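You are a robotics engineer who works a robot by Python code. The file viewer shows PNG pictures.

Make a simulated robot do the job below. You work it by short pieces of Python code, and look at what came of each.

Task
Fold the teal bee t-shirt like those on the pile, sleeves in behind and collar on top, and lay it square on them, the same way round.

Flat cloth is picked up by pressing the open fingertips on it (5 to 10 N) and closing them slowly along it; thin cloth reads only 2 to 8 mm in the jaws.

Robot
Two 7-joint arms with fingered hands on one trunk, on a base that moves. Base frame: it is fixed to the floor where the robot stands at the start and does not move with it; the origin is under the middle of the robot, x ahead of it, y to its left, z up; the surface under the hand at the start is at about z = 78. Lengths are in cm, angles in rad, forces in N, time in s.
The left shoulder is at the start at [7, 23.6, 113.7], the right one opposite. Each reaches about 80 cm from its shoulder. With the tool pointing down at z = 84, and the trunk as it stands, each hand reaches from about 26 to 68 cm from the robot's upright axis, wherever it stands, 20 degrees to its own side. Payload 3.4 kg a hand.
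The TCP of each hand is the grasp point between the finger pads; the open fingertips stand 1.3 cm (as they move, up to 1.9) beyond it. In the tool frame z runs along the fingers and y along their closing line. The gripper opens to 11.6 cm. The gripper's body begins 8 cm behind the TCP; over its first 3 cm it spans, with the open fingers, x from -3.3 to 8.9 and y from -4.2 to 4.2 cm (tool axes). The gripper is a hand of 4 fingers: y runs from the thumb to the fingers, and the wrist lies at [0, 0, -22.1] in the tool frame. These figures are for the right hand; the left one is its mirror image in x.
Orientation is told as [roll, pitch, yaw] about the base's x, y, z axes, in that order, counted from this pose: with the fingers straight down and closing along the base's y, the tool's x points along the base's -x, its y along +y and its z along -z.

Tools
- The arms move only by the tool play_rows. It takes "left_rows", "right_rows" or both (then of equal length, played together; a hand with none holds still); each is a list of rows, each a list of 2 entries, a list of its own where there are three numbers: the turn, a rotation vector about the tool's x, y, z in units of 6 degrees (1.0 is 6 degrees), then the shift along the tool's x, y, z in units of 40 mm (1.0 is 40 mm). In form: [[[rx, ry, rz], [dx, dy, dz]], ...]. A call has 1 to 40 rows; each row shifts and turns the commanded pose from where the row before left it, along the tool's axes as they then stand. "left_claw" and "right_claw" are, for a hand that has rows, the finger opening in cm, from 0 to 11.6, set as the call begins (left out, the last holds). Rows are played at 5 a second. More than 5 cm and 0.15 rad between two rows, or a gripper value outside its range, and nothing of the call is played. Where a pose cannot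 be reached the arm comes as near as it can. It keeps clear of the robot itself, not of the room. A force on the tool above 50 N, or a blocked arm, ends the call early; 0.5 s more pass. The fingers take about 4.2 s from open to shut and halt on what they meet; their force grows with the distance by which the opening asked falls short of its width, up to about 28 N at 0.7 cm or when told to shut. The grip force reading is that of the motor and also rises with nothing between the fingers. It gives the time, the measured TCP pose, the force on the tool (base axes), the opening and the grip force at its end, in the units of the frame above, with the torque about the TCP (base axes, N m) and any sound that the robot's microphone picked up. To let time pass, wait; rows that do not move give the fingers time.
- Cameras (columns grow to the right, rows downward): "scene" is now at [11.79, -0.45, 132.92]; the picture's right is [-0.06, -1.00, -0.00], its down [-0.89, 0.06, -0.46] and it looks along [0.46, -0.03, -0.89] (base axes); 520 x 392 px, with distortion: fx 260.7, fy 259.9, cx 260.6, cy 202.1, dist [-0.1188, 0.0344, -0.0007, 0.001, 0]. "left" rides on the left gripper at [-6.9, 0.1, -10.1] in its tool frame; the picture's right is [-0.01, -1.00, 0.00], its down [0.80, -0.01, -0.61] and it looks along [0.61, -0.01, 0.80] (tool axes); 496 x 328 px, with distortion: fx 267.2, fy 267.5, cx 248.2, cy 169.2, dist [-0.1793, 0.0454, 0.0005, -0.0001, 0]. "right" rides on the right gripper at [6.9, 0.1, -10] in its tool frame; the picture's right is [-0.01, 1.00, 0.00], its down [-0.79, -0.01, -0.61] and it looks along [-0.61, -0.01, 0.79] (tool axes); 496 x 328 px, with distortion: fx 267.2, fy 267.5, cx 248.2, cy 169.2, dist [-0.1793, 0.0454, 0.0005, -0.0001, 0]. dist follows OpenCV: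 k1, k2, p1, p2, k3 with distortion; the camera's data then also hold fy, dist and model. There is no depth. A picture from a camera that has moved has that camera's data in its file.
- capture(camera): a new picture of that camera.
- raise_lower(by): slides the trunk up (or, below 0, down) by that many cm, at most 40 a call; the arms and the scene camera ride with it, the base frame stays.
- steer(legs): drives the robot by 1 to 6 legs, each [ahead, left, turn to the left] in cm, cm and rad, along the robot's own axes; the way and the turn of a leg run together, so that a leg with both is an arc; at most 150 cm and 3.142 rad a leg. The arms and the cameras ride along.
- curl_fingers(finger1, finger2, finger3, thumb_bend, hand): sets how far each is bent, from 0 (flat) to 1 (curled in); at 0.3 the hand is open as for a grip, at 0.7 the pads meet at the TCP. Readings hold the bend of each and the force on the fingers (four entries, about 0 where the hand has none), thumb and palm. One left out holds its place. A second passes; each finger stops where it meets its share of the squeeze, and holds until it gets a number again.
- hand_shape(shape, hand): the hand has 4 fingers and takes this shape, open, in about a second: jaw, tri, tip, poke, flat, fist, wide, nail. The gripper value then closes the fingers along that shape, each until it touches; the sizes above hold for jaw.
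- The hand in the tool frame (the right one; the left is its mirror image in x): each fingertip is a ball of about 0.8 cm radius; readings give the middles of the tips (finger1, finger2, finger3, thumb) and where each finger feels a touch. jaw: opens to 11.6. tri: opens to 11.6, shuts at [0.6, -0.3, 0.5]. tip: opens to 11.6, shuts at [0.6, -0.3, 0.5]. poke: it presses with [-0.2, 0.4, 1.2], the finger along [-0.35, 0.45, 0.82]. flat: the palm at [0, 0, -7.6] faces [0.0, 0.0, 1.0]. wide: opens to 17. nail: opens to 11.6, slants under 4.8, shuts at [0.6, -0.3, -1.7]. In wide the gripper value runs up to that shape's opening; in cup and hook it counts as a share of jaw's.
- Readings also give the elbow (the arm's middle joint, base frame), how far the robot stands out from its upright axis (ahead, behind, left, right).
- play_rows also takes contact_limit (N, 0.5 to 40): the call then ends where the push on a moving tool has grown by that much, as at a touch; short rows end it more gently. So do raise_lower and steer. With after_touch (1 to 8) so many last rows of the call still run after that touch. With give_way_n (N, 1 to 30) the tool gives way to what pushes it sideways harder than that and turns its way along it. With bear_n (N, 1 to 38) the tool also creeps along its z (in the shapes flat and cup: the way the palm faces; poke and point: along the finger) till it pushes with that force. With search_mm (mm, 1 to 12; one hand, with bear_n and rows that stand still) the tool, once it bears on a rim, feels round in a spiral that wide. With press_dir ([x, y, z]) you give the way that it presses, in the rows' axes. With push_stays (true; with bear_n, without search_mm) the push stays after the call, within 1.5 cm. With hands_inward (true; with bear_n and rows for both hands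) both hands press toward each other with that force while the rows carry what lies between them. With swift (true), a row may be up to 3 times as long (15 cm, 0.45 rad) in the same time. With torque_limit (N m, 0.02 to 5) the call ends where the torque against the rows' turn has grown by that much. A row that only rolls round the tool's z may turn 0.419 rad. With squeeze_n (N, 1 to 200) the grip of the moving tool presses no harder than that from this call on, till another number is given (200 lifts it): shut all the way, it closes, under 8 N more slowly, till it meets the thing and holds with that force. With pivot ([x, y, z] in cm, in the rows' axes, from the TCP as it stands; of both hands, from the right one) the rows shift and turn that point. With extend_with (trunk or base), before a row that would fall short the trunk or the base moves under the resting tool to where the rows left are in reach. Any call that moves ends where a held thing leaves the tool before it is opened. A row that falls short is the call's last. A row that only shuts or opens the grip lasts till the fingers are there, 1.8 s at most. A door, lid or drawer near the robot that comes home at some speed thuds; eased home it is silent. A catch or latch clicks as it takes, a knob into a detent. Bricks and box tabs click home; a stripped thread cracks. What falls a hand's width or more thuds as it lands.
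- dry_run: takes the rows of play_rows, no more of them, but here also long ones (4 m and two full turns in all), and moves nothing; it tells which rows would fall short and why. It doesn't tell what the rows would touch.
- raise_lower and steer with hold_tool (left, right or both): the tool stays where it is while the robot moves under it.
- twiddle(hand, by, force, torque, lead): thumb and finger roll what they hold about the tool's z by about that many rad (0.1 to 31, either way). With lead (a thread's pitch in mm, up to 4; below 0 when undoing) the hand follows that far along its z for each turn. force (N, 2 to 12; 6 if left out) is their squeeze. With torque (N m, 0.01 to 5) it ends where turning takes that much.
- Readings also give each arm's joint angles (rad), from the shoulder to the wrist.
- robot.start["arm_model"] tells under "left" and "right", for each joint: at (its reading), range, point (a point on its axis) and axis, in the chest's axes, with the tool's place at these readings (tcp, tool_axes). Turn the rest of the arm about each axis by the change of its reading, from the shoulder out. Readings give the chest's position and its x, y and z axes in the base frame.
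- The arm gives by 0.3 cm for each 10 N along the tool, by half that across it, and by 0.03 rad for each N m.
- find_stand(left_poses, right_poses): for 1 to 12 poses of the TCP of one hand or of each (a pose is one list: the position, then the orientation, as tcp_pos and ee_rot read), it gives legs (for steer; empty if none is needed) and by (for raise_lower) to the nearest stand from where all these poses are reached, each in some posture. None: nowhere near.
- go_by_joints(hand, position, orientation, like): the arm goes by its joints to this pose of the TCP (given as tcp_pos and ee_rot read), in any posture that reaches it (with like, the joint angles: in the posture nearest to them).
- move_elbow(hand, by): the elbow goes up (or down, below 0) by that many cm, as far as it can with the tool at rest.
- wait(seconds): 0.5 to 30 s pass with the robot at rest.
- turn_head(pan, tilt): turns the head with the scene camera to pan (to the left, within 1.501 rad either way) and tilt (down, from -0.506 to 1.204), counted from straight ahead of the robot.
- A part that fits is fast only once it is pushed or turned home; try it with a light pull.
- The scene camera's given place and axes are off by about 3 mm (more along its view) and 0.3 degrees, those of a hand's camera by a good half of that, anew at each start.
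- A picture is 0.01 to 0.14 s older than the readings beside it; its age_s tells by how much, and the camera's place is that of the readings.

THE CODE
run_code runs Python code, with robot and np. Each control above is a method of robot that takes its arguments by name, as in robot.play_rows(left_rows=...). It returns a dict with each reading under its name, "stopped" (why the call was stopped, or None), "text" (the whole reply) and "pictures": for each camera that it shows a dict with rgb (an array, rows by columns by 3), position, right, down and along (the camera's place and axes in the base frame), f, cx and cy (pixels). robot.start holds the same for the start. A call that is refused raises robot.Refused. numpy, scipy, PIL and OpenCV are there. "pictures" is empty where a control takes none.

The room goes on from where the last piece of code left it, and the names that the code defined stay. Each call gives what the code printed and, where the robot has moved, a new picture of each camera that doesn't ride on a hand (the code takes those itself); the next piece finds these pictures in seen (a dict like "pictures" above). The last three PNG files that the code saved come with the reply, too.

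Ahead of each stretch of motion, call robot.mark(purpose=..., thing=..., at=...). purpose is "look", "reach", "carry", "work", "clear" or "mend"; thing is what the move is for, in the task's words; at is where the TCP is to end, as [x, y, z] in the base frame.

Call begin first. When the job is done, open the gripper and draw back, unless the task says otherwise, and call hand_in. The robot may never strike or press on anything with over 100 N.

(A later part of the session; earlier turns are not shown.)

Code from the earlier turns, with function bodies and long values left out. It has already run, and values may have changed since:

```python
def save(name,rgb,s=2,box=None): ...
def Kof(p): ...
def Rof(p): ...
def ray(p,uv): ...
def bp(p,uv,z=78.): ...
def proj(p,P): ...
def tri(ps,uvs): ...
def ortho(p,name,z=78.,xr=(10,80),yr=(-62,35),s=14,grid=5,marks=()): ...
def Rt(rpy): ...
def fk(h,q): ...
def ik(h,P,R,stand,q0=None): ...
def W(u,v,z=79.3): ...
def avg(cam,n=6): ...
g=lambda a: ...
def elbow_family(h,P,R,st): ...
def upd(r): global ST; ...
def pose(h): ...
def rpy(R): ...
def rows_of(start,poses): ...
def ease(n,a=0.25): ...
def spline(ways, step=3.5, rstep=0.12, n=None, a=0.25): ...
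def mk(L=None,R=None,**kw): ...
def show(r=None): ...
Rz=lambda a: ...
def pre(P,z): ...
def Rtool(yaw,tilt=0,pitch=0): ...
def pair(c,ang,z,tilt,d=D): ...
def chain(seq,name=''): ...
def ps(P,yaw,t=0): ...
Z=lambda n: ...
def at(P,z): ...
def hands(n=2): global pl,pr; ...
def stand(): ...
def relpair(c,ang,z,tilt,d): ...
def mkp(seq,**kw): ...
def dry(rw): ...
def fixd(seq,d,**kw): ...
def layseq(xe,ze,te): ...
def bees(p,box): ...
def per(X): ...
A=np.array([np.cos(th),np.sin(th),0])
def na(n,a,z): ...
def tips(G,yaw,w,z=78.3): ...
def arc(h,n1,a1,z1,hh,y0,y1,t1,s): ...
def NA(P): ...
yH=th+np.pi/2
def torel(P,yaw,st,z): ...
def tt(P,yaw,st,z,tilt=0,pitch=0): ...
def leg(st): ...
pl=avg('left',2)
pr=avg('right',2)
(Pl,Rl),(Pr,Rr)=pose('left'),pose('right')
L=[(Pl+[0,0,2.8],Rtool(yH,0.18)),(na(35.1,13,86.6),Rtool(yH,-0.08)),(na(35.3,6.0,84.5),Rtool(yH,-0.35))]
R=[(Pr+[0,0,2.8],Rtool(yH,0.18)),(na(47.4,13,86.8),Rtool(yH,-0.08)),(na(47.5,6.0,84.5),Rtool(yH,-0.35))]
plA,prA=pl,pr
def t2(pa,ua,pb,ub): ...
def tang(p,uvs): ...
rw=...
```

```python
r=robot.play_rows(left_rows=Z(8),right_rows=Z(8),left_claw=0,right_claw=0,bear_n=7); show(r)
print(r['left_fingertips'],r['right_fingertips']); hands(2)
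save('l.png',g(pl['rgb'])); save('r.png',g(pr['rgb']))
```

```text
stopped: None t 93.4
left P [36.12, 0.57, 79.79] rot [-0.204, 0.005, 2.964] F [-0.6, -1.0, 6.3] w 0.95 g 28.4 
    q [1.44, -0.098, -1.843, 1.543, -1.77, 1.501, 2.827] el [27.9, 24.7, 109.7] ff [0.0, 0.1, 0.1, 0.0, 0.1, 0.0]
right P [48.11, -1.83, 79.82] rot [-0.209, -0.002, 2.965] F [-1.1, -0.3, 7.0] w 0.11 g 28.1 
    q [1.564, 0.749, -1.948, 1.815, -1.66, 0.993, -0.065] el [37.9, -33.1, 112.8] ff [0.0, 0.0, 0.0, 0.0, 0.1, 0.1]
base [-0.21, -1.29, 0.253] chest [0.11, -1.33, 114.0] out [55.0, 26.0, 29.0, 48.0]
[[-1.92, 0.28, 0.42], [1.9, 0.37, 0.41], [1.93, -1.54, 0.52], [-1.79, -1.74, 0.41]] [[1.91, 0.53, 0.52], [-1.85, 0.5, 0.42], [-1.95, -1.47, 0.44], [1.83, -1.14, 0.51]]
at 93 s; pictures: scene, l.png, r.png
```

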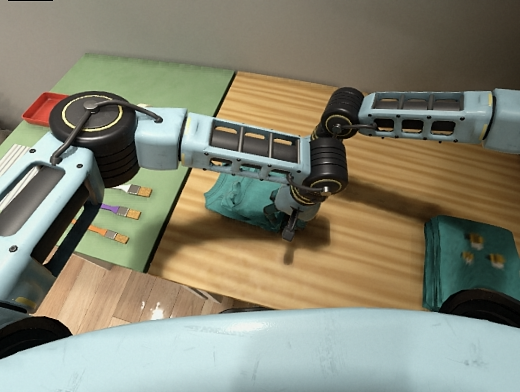

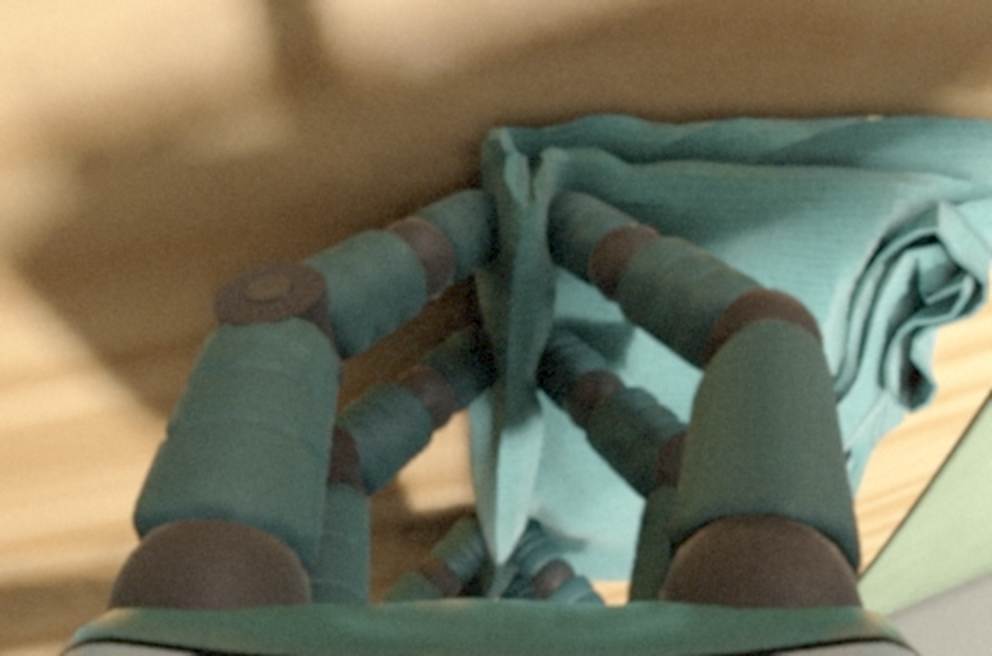

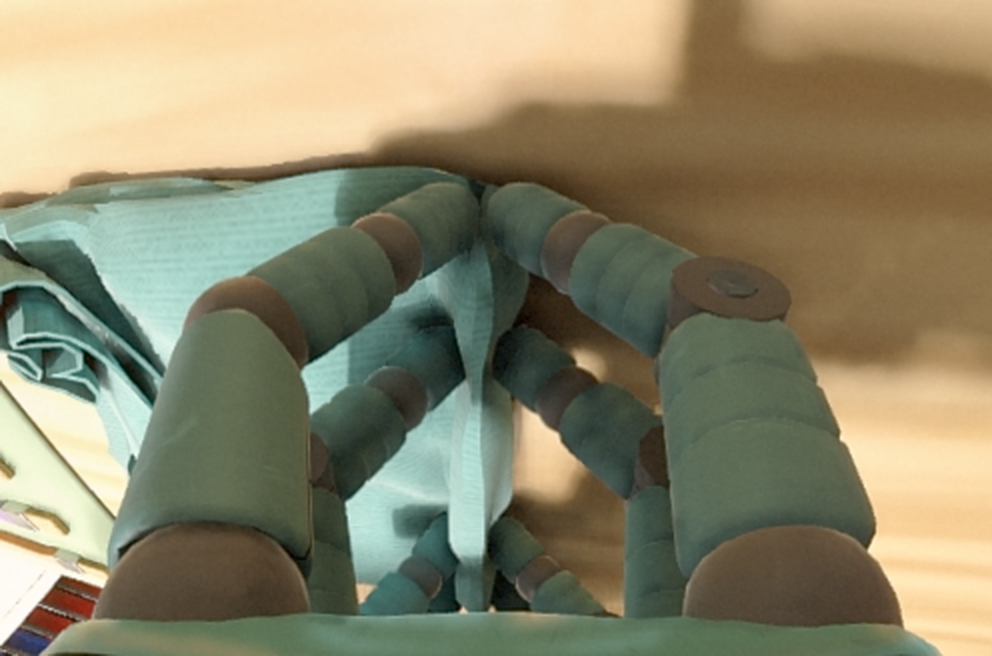

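```python
(Pl,Rl),(Pr,Rr)=pose('left'),pose('right')
Dp=np.linalg.norm(Pl-Pr); cm=(Pl+Pr)/2; print(Dp,cm,NA(cm))
psi=np.radians(-2.7); PA=np.array([np.cos(psi),np.sin(psi),0]); PLt=np.array([-np.sin(psi),np.cos(psi),0])
PC=np.array([29.8,-41.35,0])
def onpile(s,z,tilt,dy=0): return pair(PC+PA*s+PLt*dy,psi+np.pi/2,z,tilt,Dp)
def seen_from(pr_,st):
    b,t=stand(); Q=Rz(t-st[1]); return tuple((at(b+Q@(at(P,0)-st[0]),P[2]),Q@R) for P,R in pr_)
lift=[pair(cm+A*3,yH,88,-0.08,Dp),pair(cm+A*4,yH-0.06,100,0.12,Dp)]
for STP in[(np.array([3.5,-3,0]),-0.75),(np.array([3.0,-2,0]),-0.8),(np.array([4,-5,0]),-0.7)]:
    hang=seen_from(onpile(-12,108.5,0.42),STP)
    seq=lift+[hang,seen_from(onpile(-1,97,0.35),STP),seen_from(onpile(10,86.5,0.28),STP)]
    print(STP,hang[0][0].round(1),hang[1][0].round(1),end=' '); dry(fixd(seq,Dp,n=40))
    for s_,z_,t_ in((-12,108.5,.42),(-1,97,.35),(10,86.5,.28)):
        P,R=onpile(s_,z_,t_)[1]
        for q1 in(1.6,1.9):
            q0=np.array([q1,0.6,-1.85,1.6,-1.6,1.3,0.5]); q,er,pts=ik('right',P,R,(STP[0][0],STP[0][1],STP[1],113.9),q0); print('    ',round(er,2),q.round(2),pts[3].round(1))
```

```text
12.22787798434381 [42.115 -0.63  79.805] [[41.5  6.9]]
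(array([ 3.5, -3. ,  0. ]), -0.75) [ 34.3  -6.  108.5] [ 44.3 -13.1 108.5] 40 rows: every row is in reach
     0.0 [ 2.28  0.66 -2.03  1.67 -0.96  1.96  0.18] [ -3.9 -48.4 128.1]
     0.0 [ 2.28  0.66 -2.03  1.67 -0.96  1.96  0.18] [ -3.9 -48.4 128.1]
     0.0 [ 1.77  0.42 -1.75  1.32 -1.3   1.87  0.18] [  5.6 -48.9 118.7]
     0.0 [ 1.82  0.41 -1.83  1.32 -1.25  1.83  0.17] [  5.7 -48.6 119.8]
     0.1 [ 1.48 -0.22 -1.77  0.22 -1.49  1.72 -0.26] [ 17.6 -36.3 111.1]
     0.1 [ 1.48 -0.22 -1.78  0.22 -1.47  1.72 -0.26] [ 17.6 -36.3 111.1]
(array([ 3., -2.,  0.]), -0.8) [ 35.7  -4.3 108.5] [ 46.  -10.9 108.5] 40 rows: right hand would fall short: row 36, 37, 38, 39 (row 36: the arm is stretched; short by 0.8 cm and 0.0 rad; no clear posture reaches the last pose from here; it does with the base 10.0 cm ahead and 0.0 to the left; it does with the tool turned by [0.436, -0.279, 0.0] rad about the base axes; with extend_with the robot looks for a place from which the rows are in reach)
     0.0 [ 2.24  0.56 -2.02  1.56 -0.97  1.96  0.11] [ -3.9 -46.5 128.2]
     0.0 [ 2.24  0.56 -2.02  1.56 -0.97  1.96  0.11] [ -3.9 -46.5 128.2]
     0.0 [ 1.75  0.3  -1.75  1.17 -1.33  1.88  0.1 ] [  5.6 -46.4 118.4]
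     0.0 [ 1.79  0.3  -1.81  1.17 -1.27  1.84  0.09] [  5.7 -46.2 119.3]
     1.77 [ 1.48 -0.27 -1.76  0.2  -1.51  1.69 -0.29] [ 16.  -34.8 111.2]
     1.77 [ 1.49 -0.27 -1.8   0.2  -1.46  1.69 -0.29] [ 16.  -34.8 111.2]
(array([ 4, -5,  0]), -0.7) [ 32.1  -7.  108.5] [ 41.8 -14.5 108.5] 40 rows: every row is in reach
     0.0 [ 2.32  0.75 -2.03  1.79 -0.93  1.96  0.28] [ -3.7 -51.3 127.8]
     0.0 [ 2.32  0.75 -2.03  1.79 -0.93  1.96  0.28] [ -3.7 -51.3 127.8]
     0.0 [ 1.79  0.52 -1.76  1.48 -1.27  1.85  0.29] [  5.9 -52.  119. ]
     0.0 [ 1.85  0.51 -1.85  1.48 -1.22  1.8   0.27] [  6.  -51.7 120.3]
     0.0 [ 1.54  0.08 -1.78  0.77 -1.43  1.68  0.03] [ 15.7 -44.8 112.5]
     0.0 [ 1.56  0.08 -1.83  0.77 -1.39  1.66  0.03] [ 15.8 -44.8 112.9]
at 93 s; pictures: scene
```

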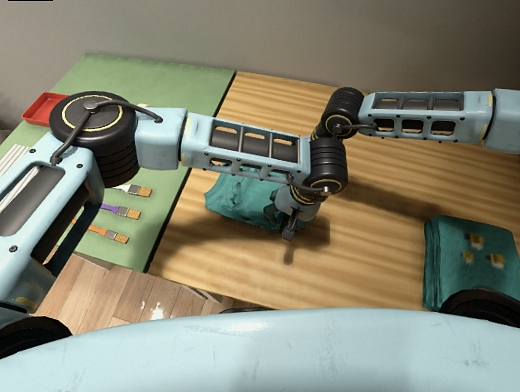

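```python
STP=(np.array([5.5,-3.3,0]),-0.75)
hang=seen_from(onpile(-12,108.5,0.42),STP)
ok=dry(fixd(lift+[hang,seen_from(onpile(-1,97,0.35),STP),seen_from(onpile(10.5,86.5,0.3),STP)],Dp,n=40))
rw=fixd(lift+[hang],Dp,step=2.4)
if ok and dry(rw):
    robot.mark(purpose="carry",thing="teal bee t-shirt",at=[float(v) for v in onpile(10,86.5,0.3)[0][0].round(1)])
    r=robot.play_rows(**rw); show(r); hands(1)
    save('l.png',g(pl['rgb'])); save('r.png',g(pr['rgb']))
    p10=avg('scene',1); save('s.png',p10['rgb'],3)
```

```text
40 rows: every row is in reach
22 rows: every row is in reach
stopped: None t 99.0
left P [33.19, -7.52, 108.31] rot [0.426, -0.003, 2.524] F [-0.9, 1.5, -1.5] w 1.03 g 27.2 
    q [1.688, -0.033, -1.223, 1.482, -1.152, 1.641, 2.321] el [27.8, 26.6, 117.89] ff [0.0, 0.0, 0.0, 0.1, 0.0, 0.0]
right P [42.85, -14.38, 108.37] rot [0.424, 0.005, 2.52] F [0.4, 0.8, 0.4] w 0.11 g 28.3 
    q [2.374, 0.696, -2.105, 1.763, -0.913, 1.925, 0.197] el [32.7, -33.4, 129.0] ff [0.0, 0.1, 0.0, 0.0, 0.0, 0.0]
base [-0.21, -1.29, 0.253] chest [0.26, -1.33, 113.78] out [51.0, 26.0, 29.0, 47.0]
at 99 s; pictures: scene, l.png, r.png, s.png
```

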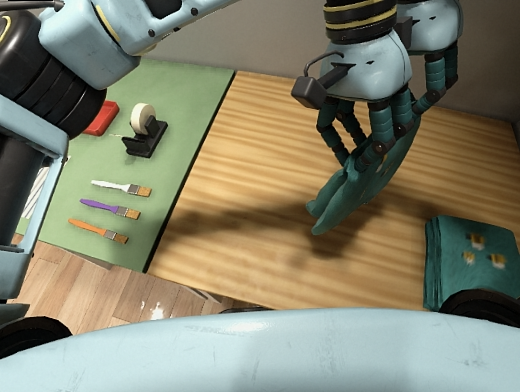

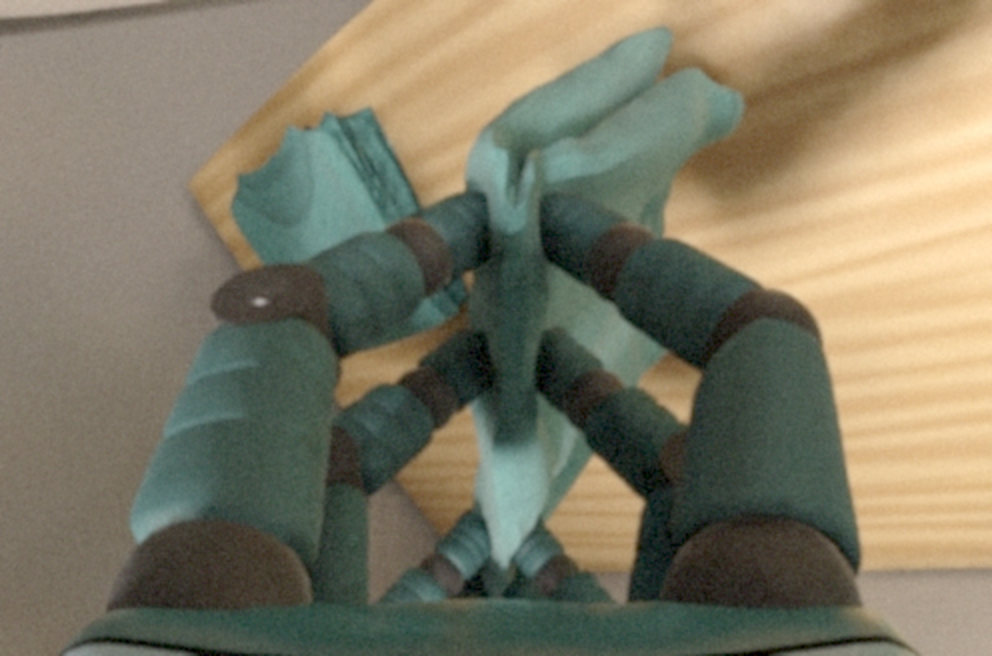

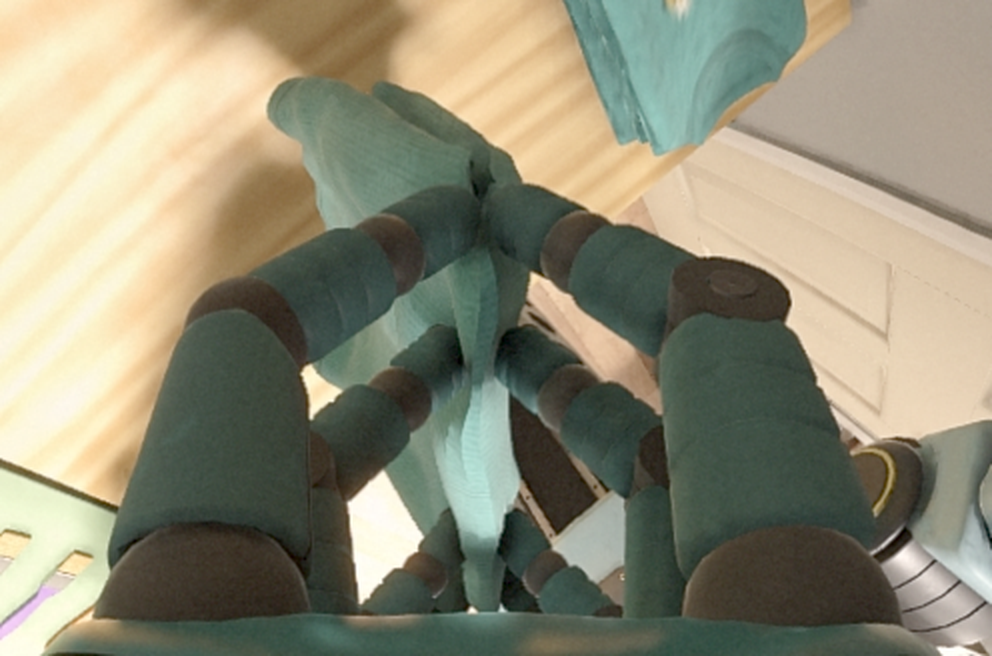

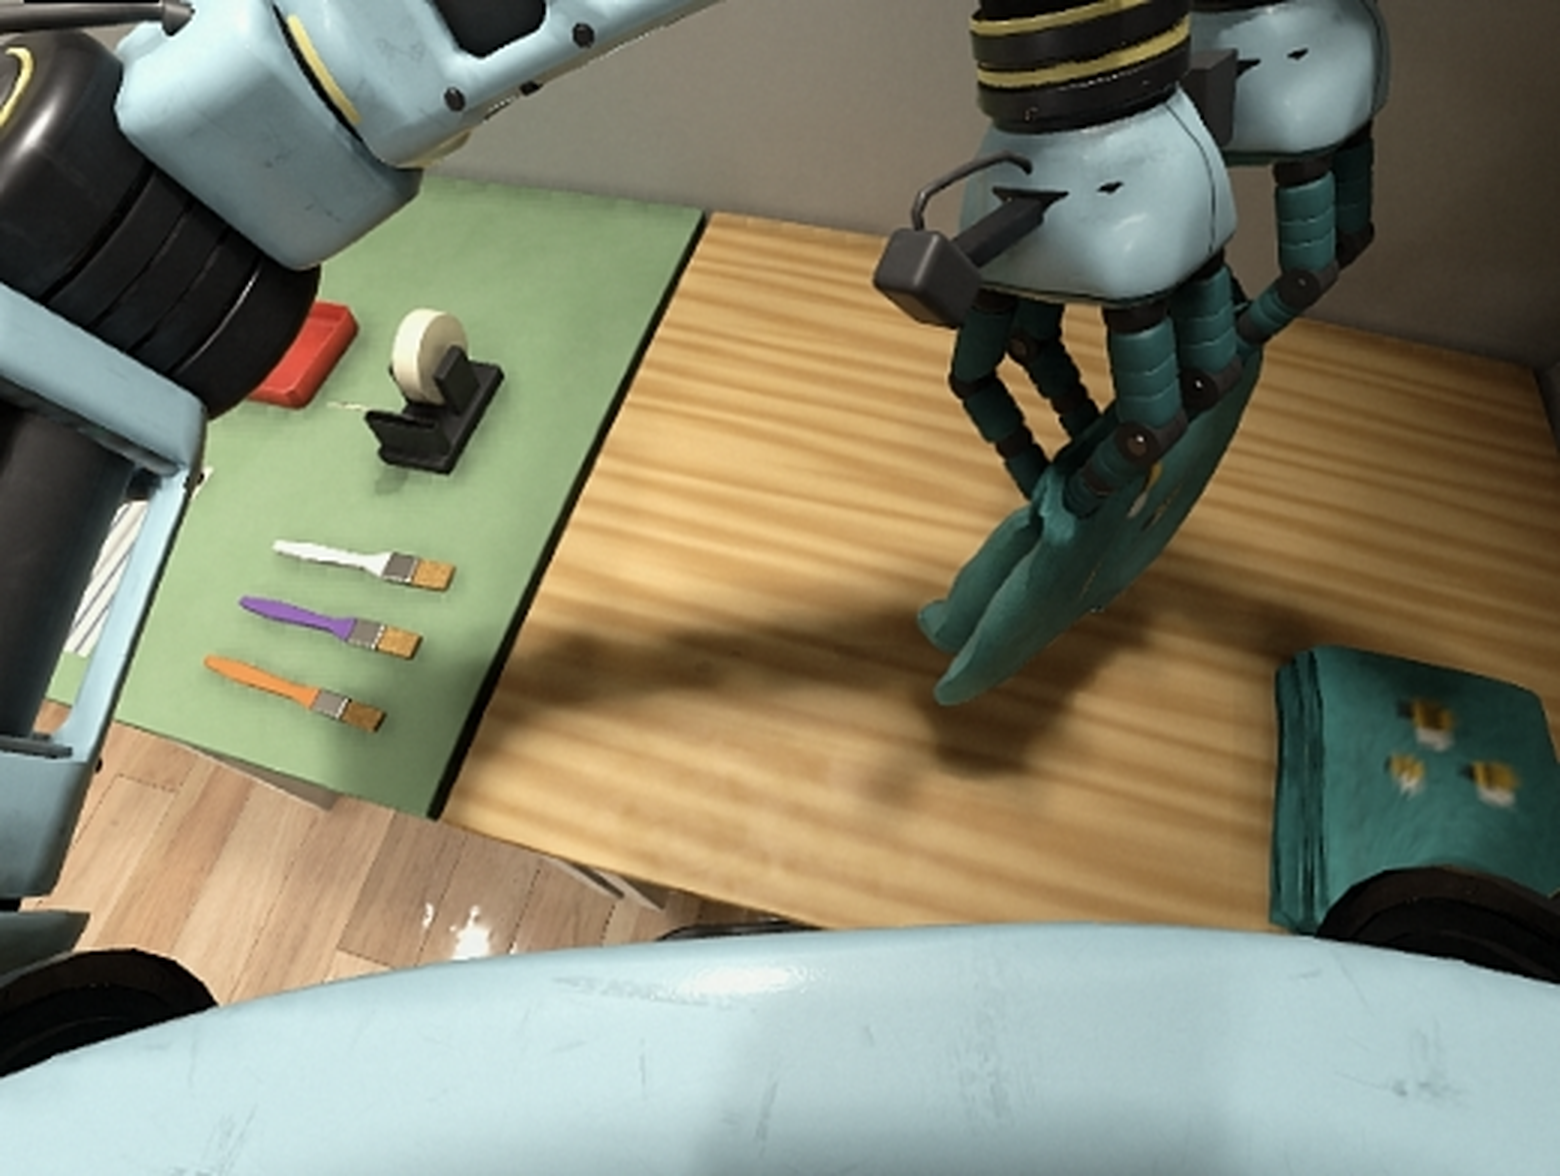

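```python
p10=avg('scene',4); pl=avg('left',4); pr=avg('right',4)
save('s.png',g(p10['rgb']),9,(290,130,420,245)); save('l.png',g(pl['rgb']),7,(225,0,390,130)); save('r.png',g(pr['rgb']),7,(115,25,280,210))
(Pl,Rl),(Pr,Rr)=pose('left'),pose('right')
cm=(Pl+Pr)/2; eL=(Pl-Pr)/np.linalg.norm(Pl-Pr); eF=np.array([eL[1],-eL[0],0])
def loc(X): return np.array([(X-cm)@eF,(X-cm)@eL,X[2]-cm[2]]).round(1)
for a,b_ in(((922,615),(742,100)),((940,697),(668,32)),((940,600),(700,72))):
    X,e=tri([p10,pl],[np.array(a)/3-.33,np.array(b_)/2-.25]); print(loc(X),e)
```

```text
[  4.1   8.1 -17.4] [array([-0.6, -0.1]), array([-1.2,  0.6])]
[  0.1  10.4 -19.6] [array([-0.5, -0. ]), array([-0.8,  0.5])]
[  2.5   9.9 -10.9] [array([-0.6, -0. ]), array([-1.3,  0.7])]
at 99 s; pictures: s.png, l.png, r.png
```

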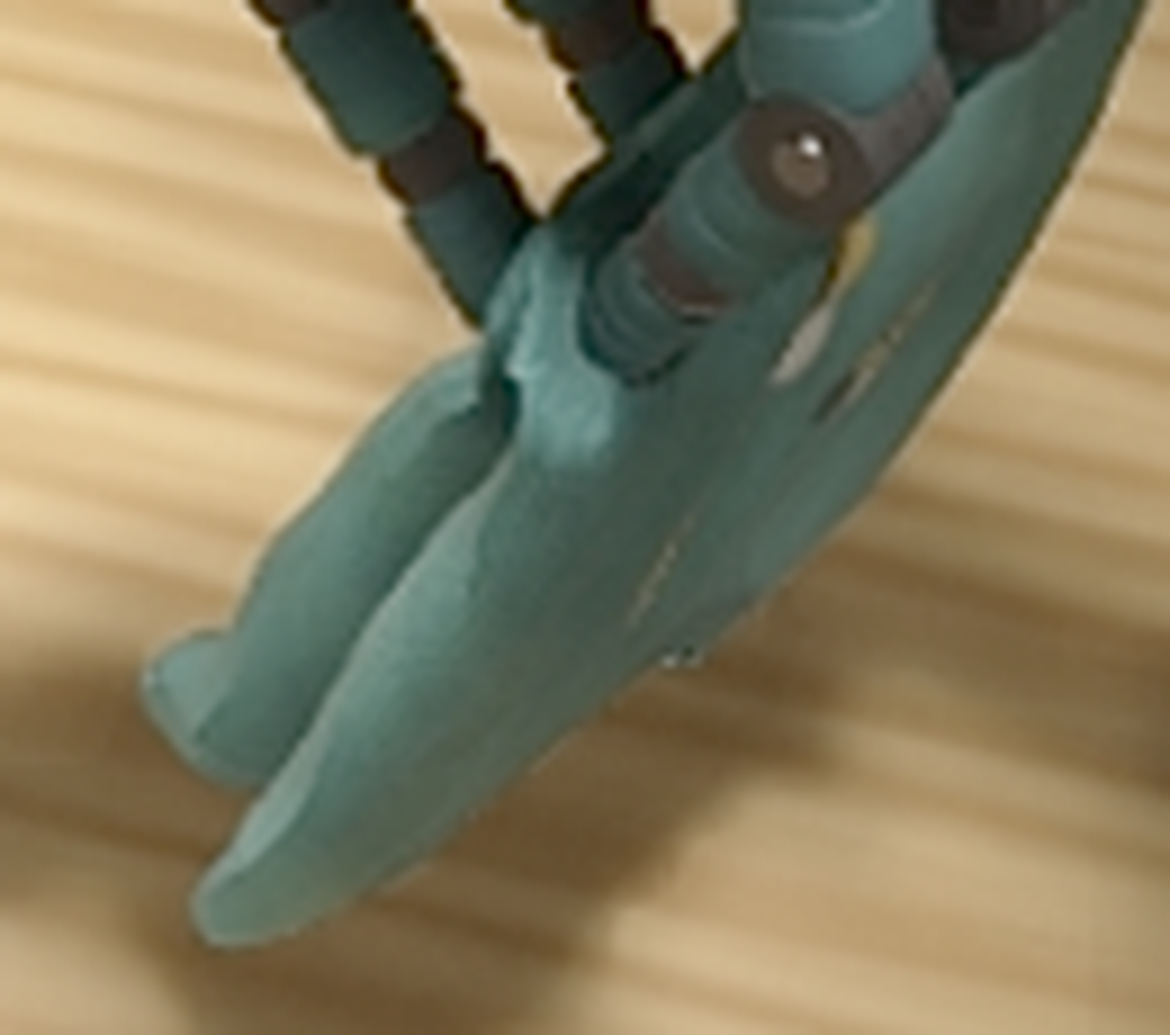

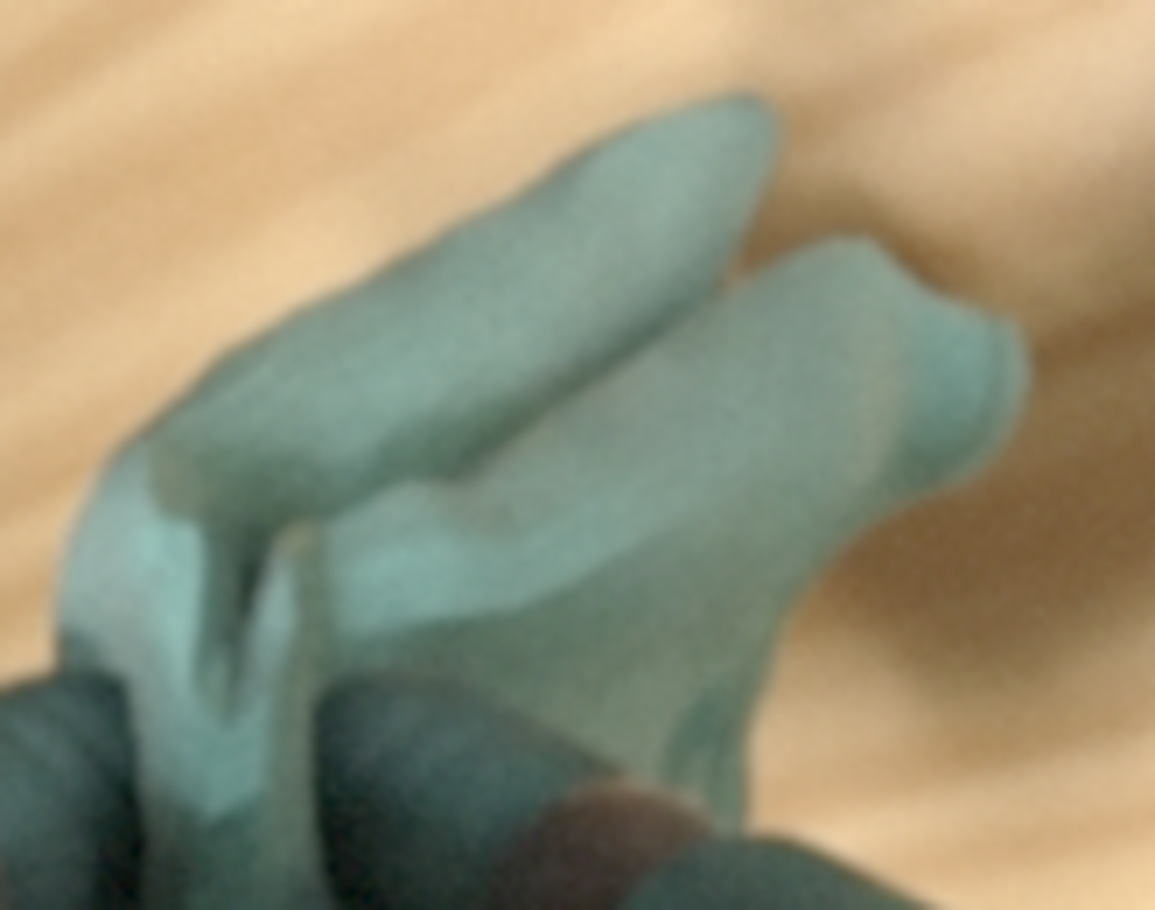

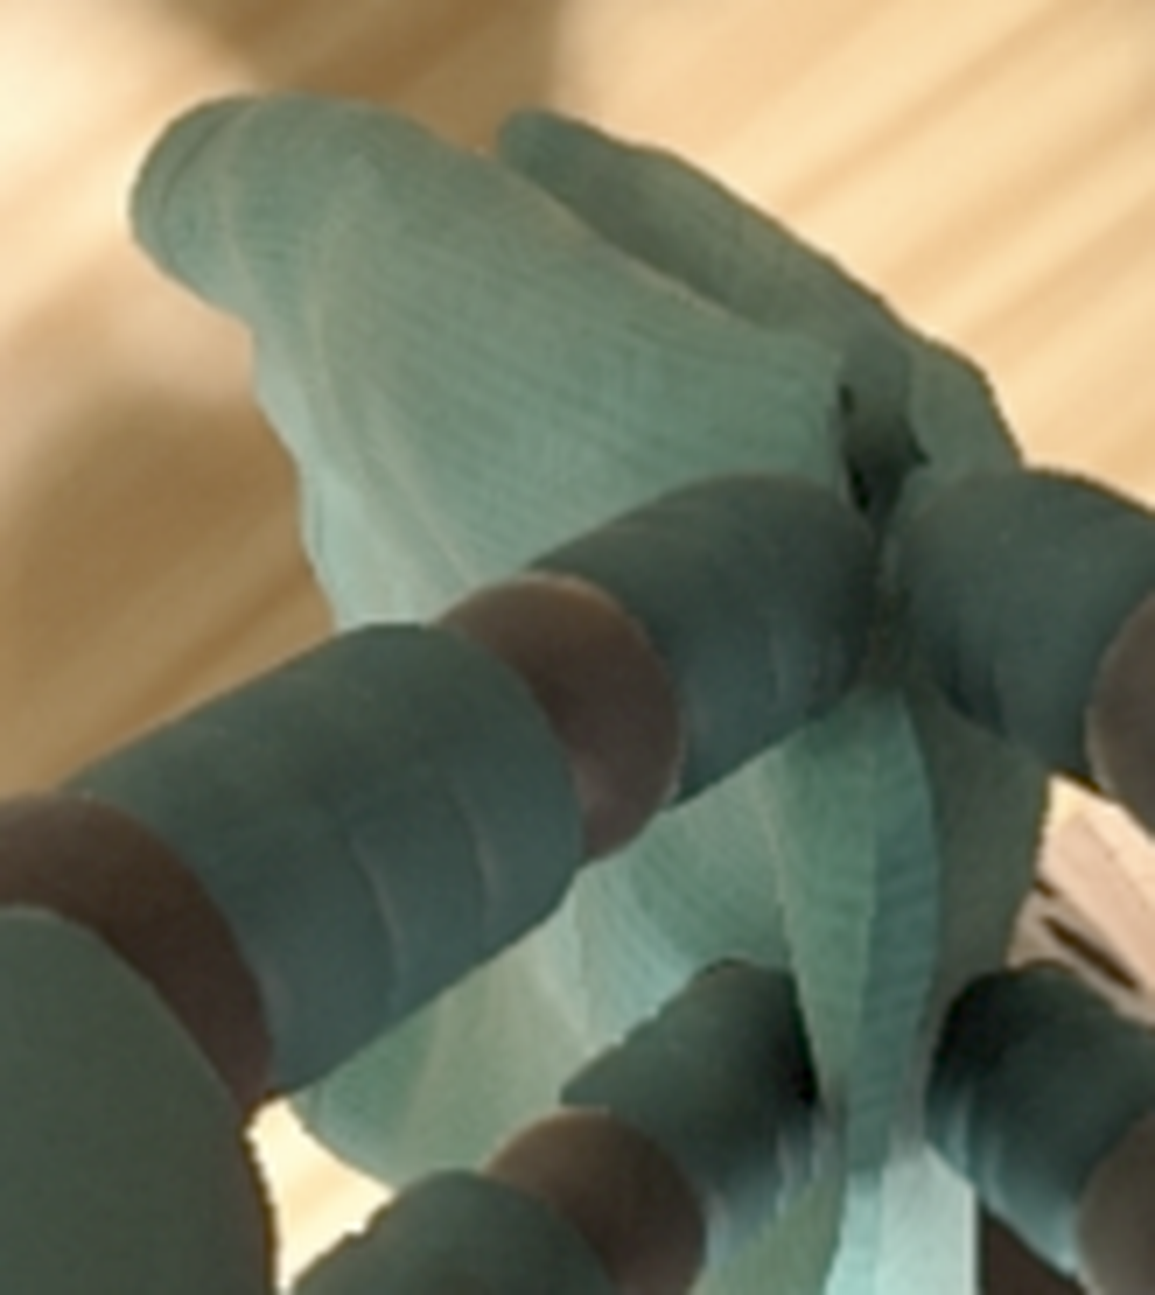

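```python
print('right corner',loc(bp(pr,[(190,43)],cm[2]-19.2)[0]),'hem',loc(bp(pr,[(135,53)],cm[2]-17.4)[0]))
STP=(np.array([4.7,-3.4,0]),-0.75)
path=[(-13.6,102.3,0.42),(-8.5,100.6,0.40),(1,94.0,0.35),(10.4,86.8,0.3)]
ok=dry(fixd([seen_from(onpile(*w),STP) for w in path],Dp,n=30)); print(leg(STP))
if ok:
    r=robot.steer(legs=[leg(STP)]); show(r)
    import time; time.sleep(1.5)
    hands(1); p11=avg('scene',2); save('s.png',p11['rgb'],3)
```

```text
right corner [ -2.1  -7.3 -19.2] hem [  3.5  -7.5 -17.4]
30 rows: every row is in reach
[5.5060440245549085, -0.8737365501091833, -1.0030000000000001]
stopped: None t 102.2
left P [18.35, -34.42, 108.3] rot [0.428, -0.003, 1.547] F [-0.2, 1.1, -1.5] w 1.03 g 28.2 
    q [1.686, -0.031, -1.223, 1.484, -1.152, 1.641, 2.321] el [43.5, -10.9, 117.9] ff [0.1, 0.0, 0.0, 0.0, 0.0, 0.1]
right P [18.05, -46.26, 108.37] rot [0.424, 0.005, 1.543] F [-0.2, -0.3, 0.0] w 0.11 g 28.1 
    q [2.374, 0.696, -2.105, 1.763, -0.913, 1.925, 0.197] el [-3.5, -48.5, 129.0] ff [0.0, 0.0, 0.0, 0.0, 0.0, 0.0]
base [4.79, -3.31, -0.724] chest [5.05, -3.68, 113.78] out [51.0, 26.0, 29.0, 47.0]
at 104 s; pictures: scene, l.png, r.png, s.png
```

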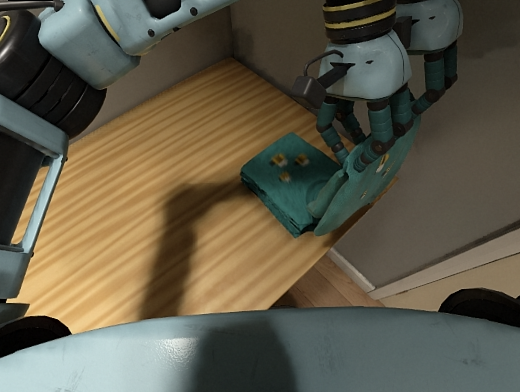

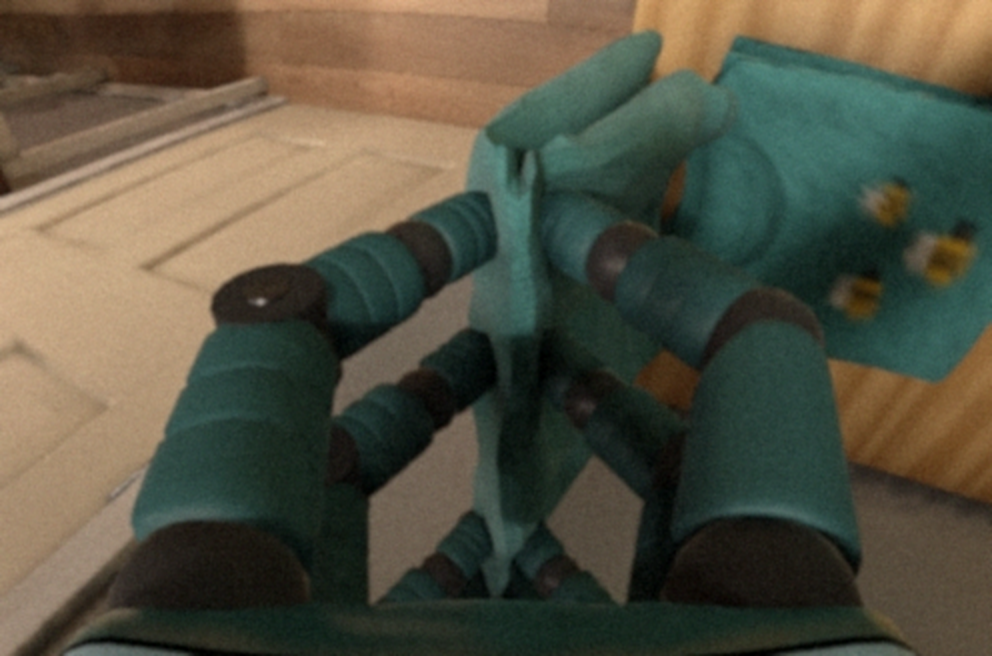

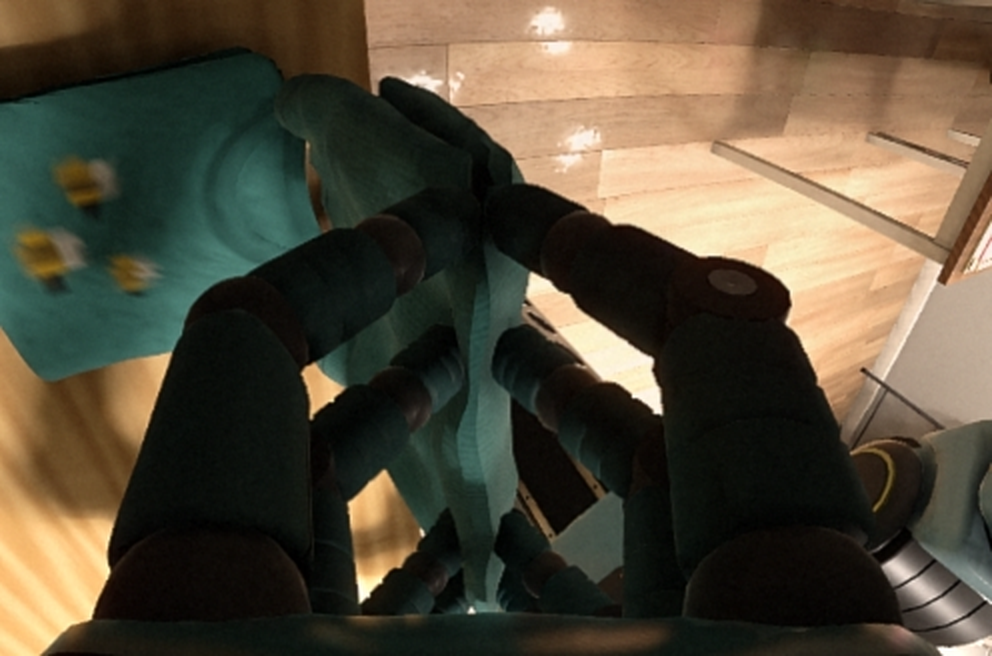

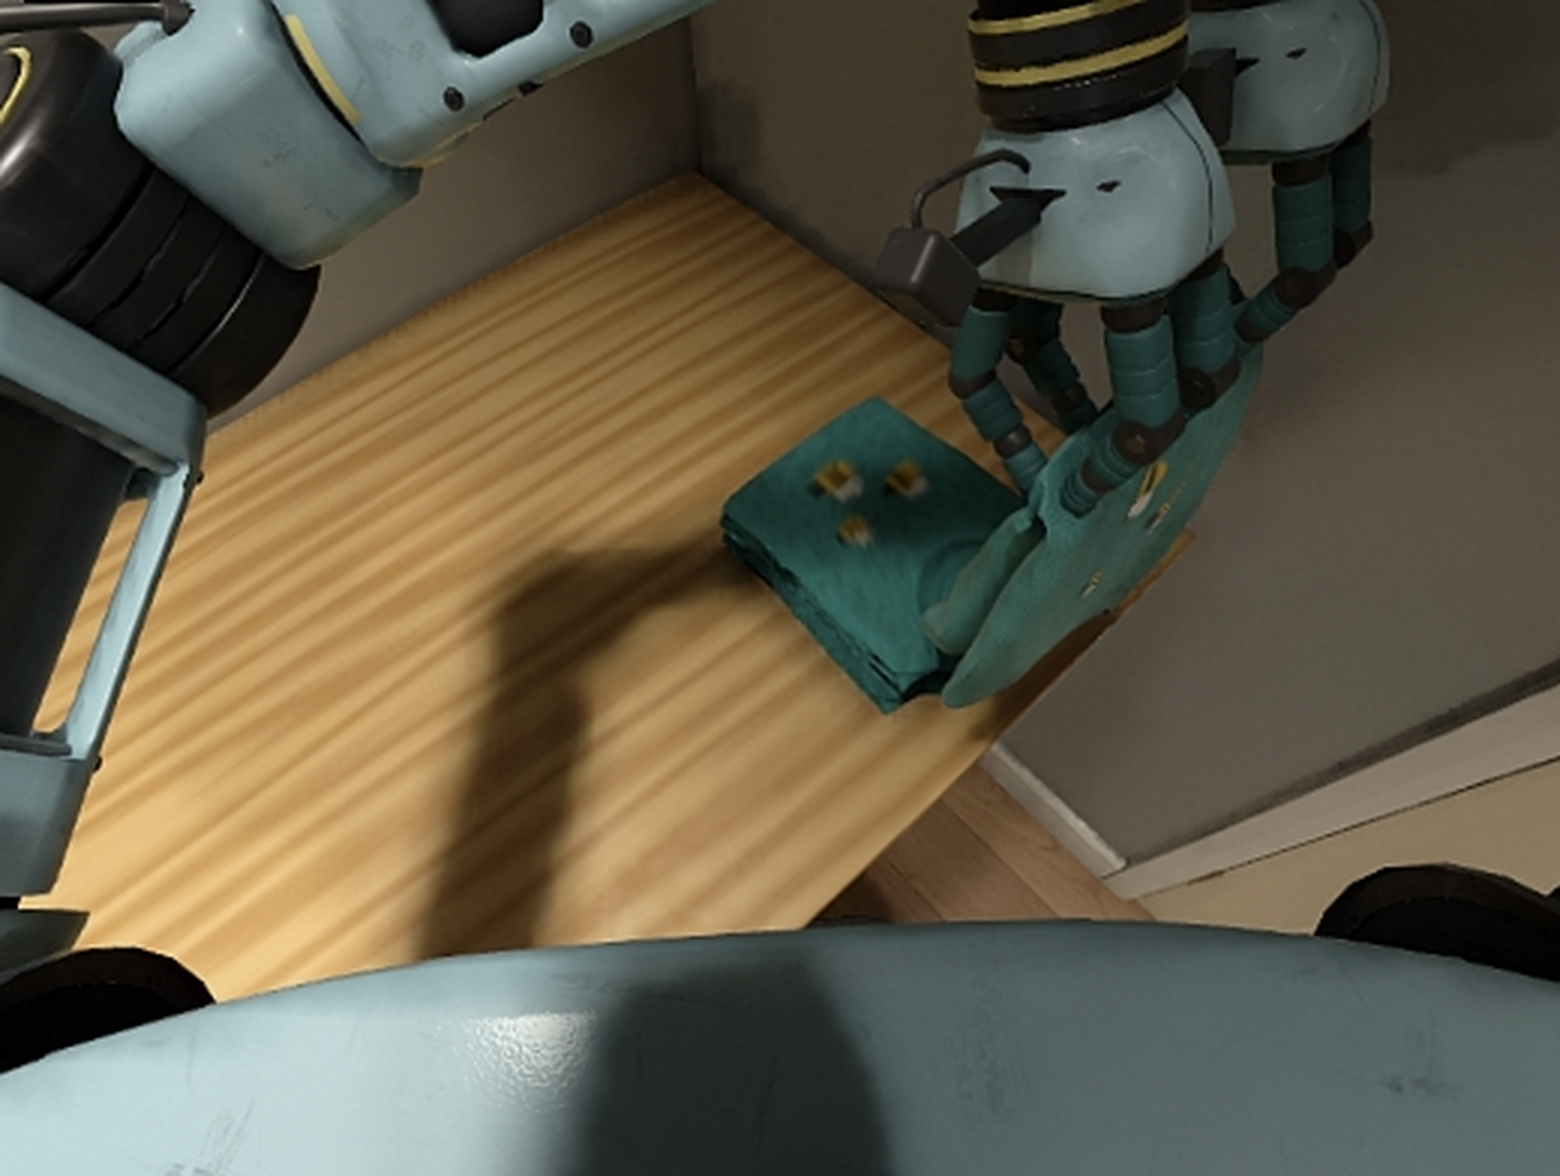

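```python
pl=avg('left',4); pr=avg('right',4)
for ul,ur,us in(((948,260),(38,253),(836,474)),((862,297),(76,182),(903,475)),((890,205),(128,274),(852,527))):
    print(tri([pl,pr,p11],[np.array(ul)/2-.25,np.array(ur)/2-.25,np.array(us)/3-.33]))
M=[PC+PA*s_+PLt*(0.45+l_) for s_ in(-11,11.1) for l_ in(-9,0,9)]
ortho(pl,'a.png',z=84,xr=(14,46),yr=(-56,-24),s=24,grid=2,marks=M); ortho(pr,'b.png',z=84,xr=(14,46),yr=(-56,-24),s=24,grid=2,marks=M)
```

```text
(array([ 36.97216281, -41.16318205,  83.03202931]), [array([0.9, 1.9]), array([ 1.5, -0.2]), array([-0.4,  0.5])])
(array([ 32.97775943, -44.74796642,  83.27565574]), [array([1.8, 1.6]), array([ 1.8, -0.3]), array([0. , 0.5])])
(array([ 32.49826238, -38.36599288,  83.2312697 ]), [array([2. , 0.9]), array([ 1. , -0.2]), array([0.3, 0.4])])
at 104 s; pictures: a.png, b.png
```

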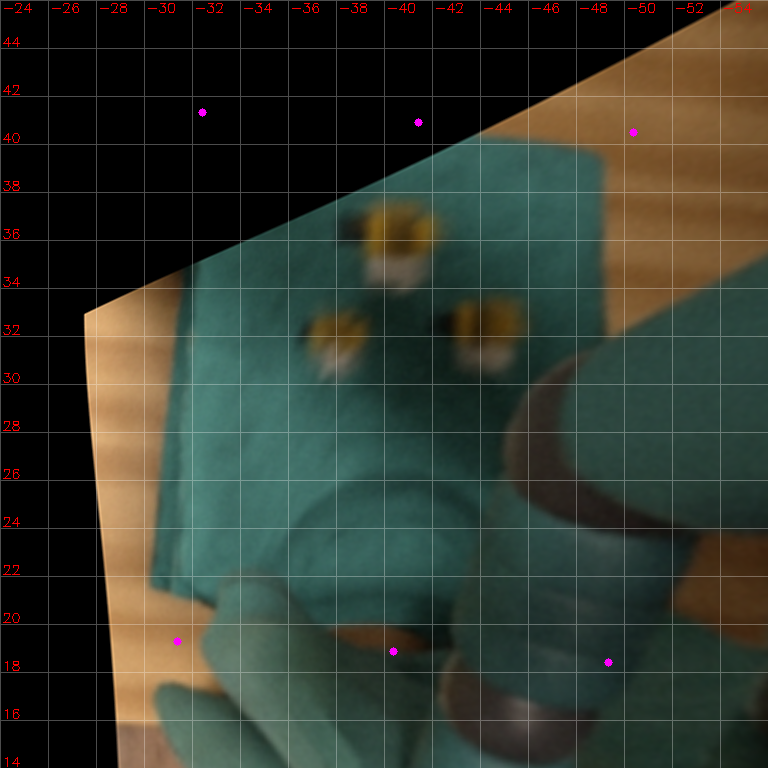

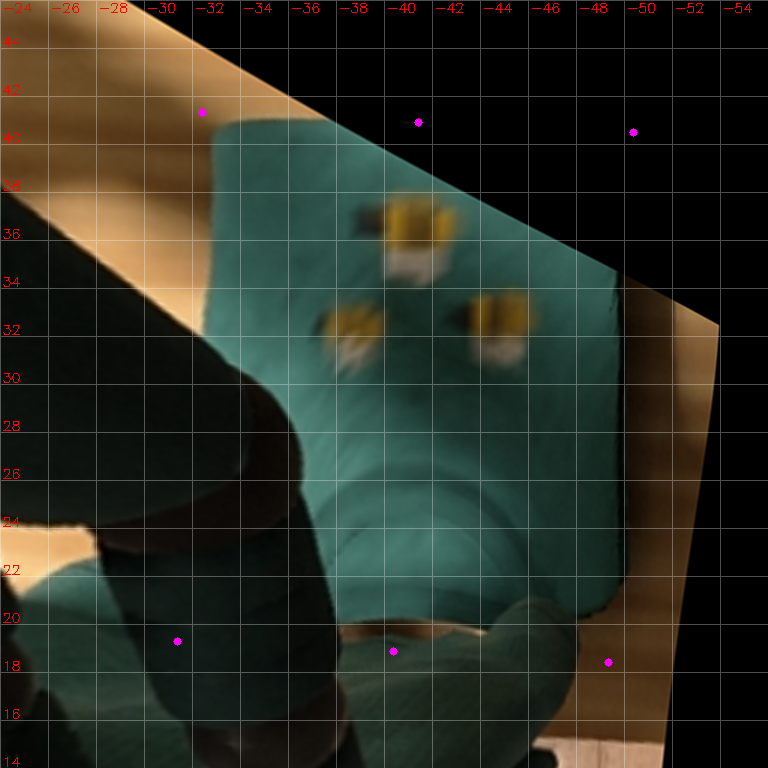

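```python
psi=np.radians(-2.3); PA=np.array([np.cos(psi),np.sin(psi),0]); PLt=np.array([-np.sin(psi),np.cos(psi),0]); PC=np.array([30.2,-41.7,0])
path=[(-13.7,101.6,0.42,-0.5),(-8.8,99.8,0.40,-0.4),(1,93.1,0.35,-0.1),(10.0,86.0,0.3,0)]
rw=fixd([onpile(*w) for w in path],Dp,step=1.7,a=0.15)
if dry(rw):
    robot.mark(purpose="carry",thing="teal bee t-shirt",at=[float(v) for v in onpile(*path[-1])[0][0].round(1)])
    r=robot.play_rows(**rw); show(r); hands(2)
    p12=avg('scene',3)
    M=[np.array([30.2,-41.1,0])+PA*s_+PLt*l_ for s_ in(-11,11) for l_ in(-9,0,9)]
    ortho(p12,'a.png',z=84.8,xr=(12,46),yr=(-56,-24),s=26,grid=2,marks=M)
```

```text
28 rows: every row is in reach
stopped: None t 109.9
left P [40.21, -35.94, 86.4] rot [0.304, 0.002, 1.531] F [-4.7, 0.7, 9.1] w 1.03 g 28.1 
    q [1.4, 0.229, -1.515, 1.21, -1.429, 1.499, 1.648] el [48.1, -5.7, 109.3] ff [0.0, 0.0, 0.0, 0.0, 0.0, 0.1]
right P [39.79, -48.13, 86.34] rot [0.304, 0.003, 1.531] F [-3.2, -0.9, 10.0] w 0.11 g 27.5 
    q [1.613, -0.066, -2.119, 0.555, -1.114, 1.628, -0.133] el [17.5, -40.5, 113.5] ff [0.0, 0.0, 0.0, 0.0, 0.0, 0.0]
base [4.77, -3.31, -0.724] chest [4.82, -3.45, 113.8] out [66.0, 26.0, 34.0, 30.0]
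at 112 s; pictures: scene, l.png, r.png, a.png
```

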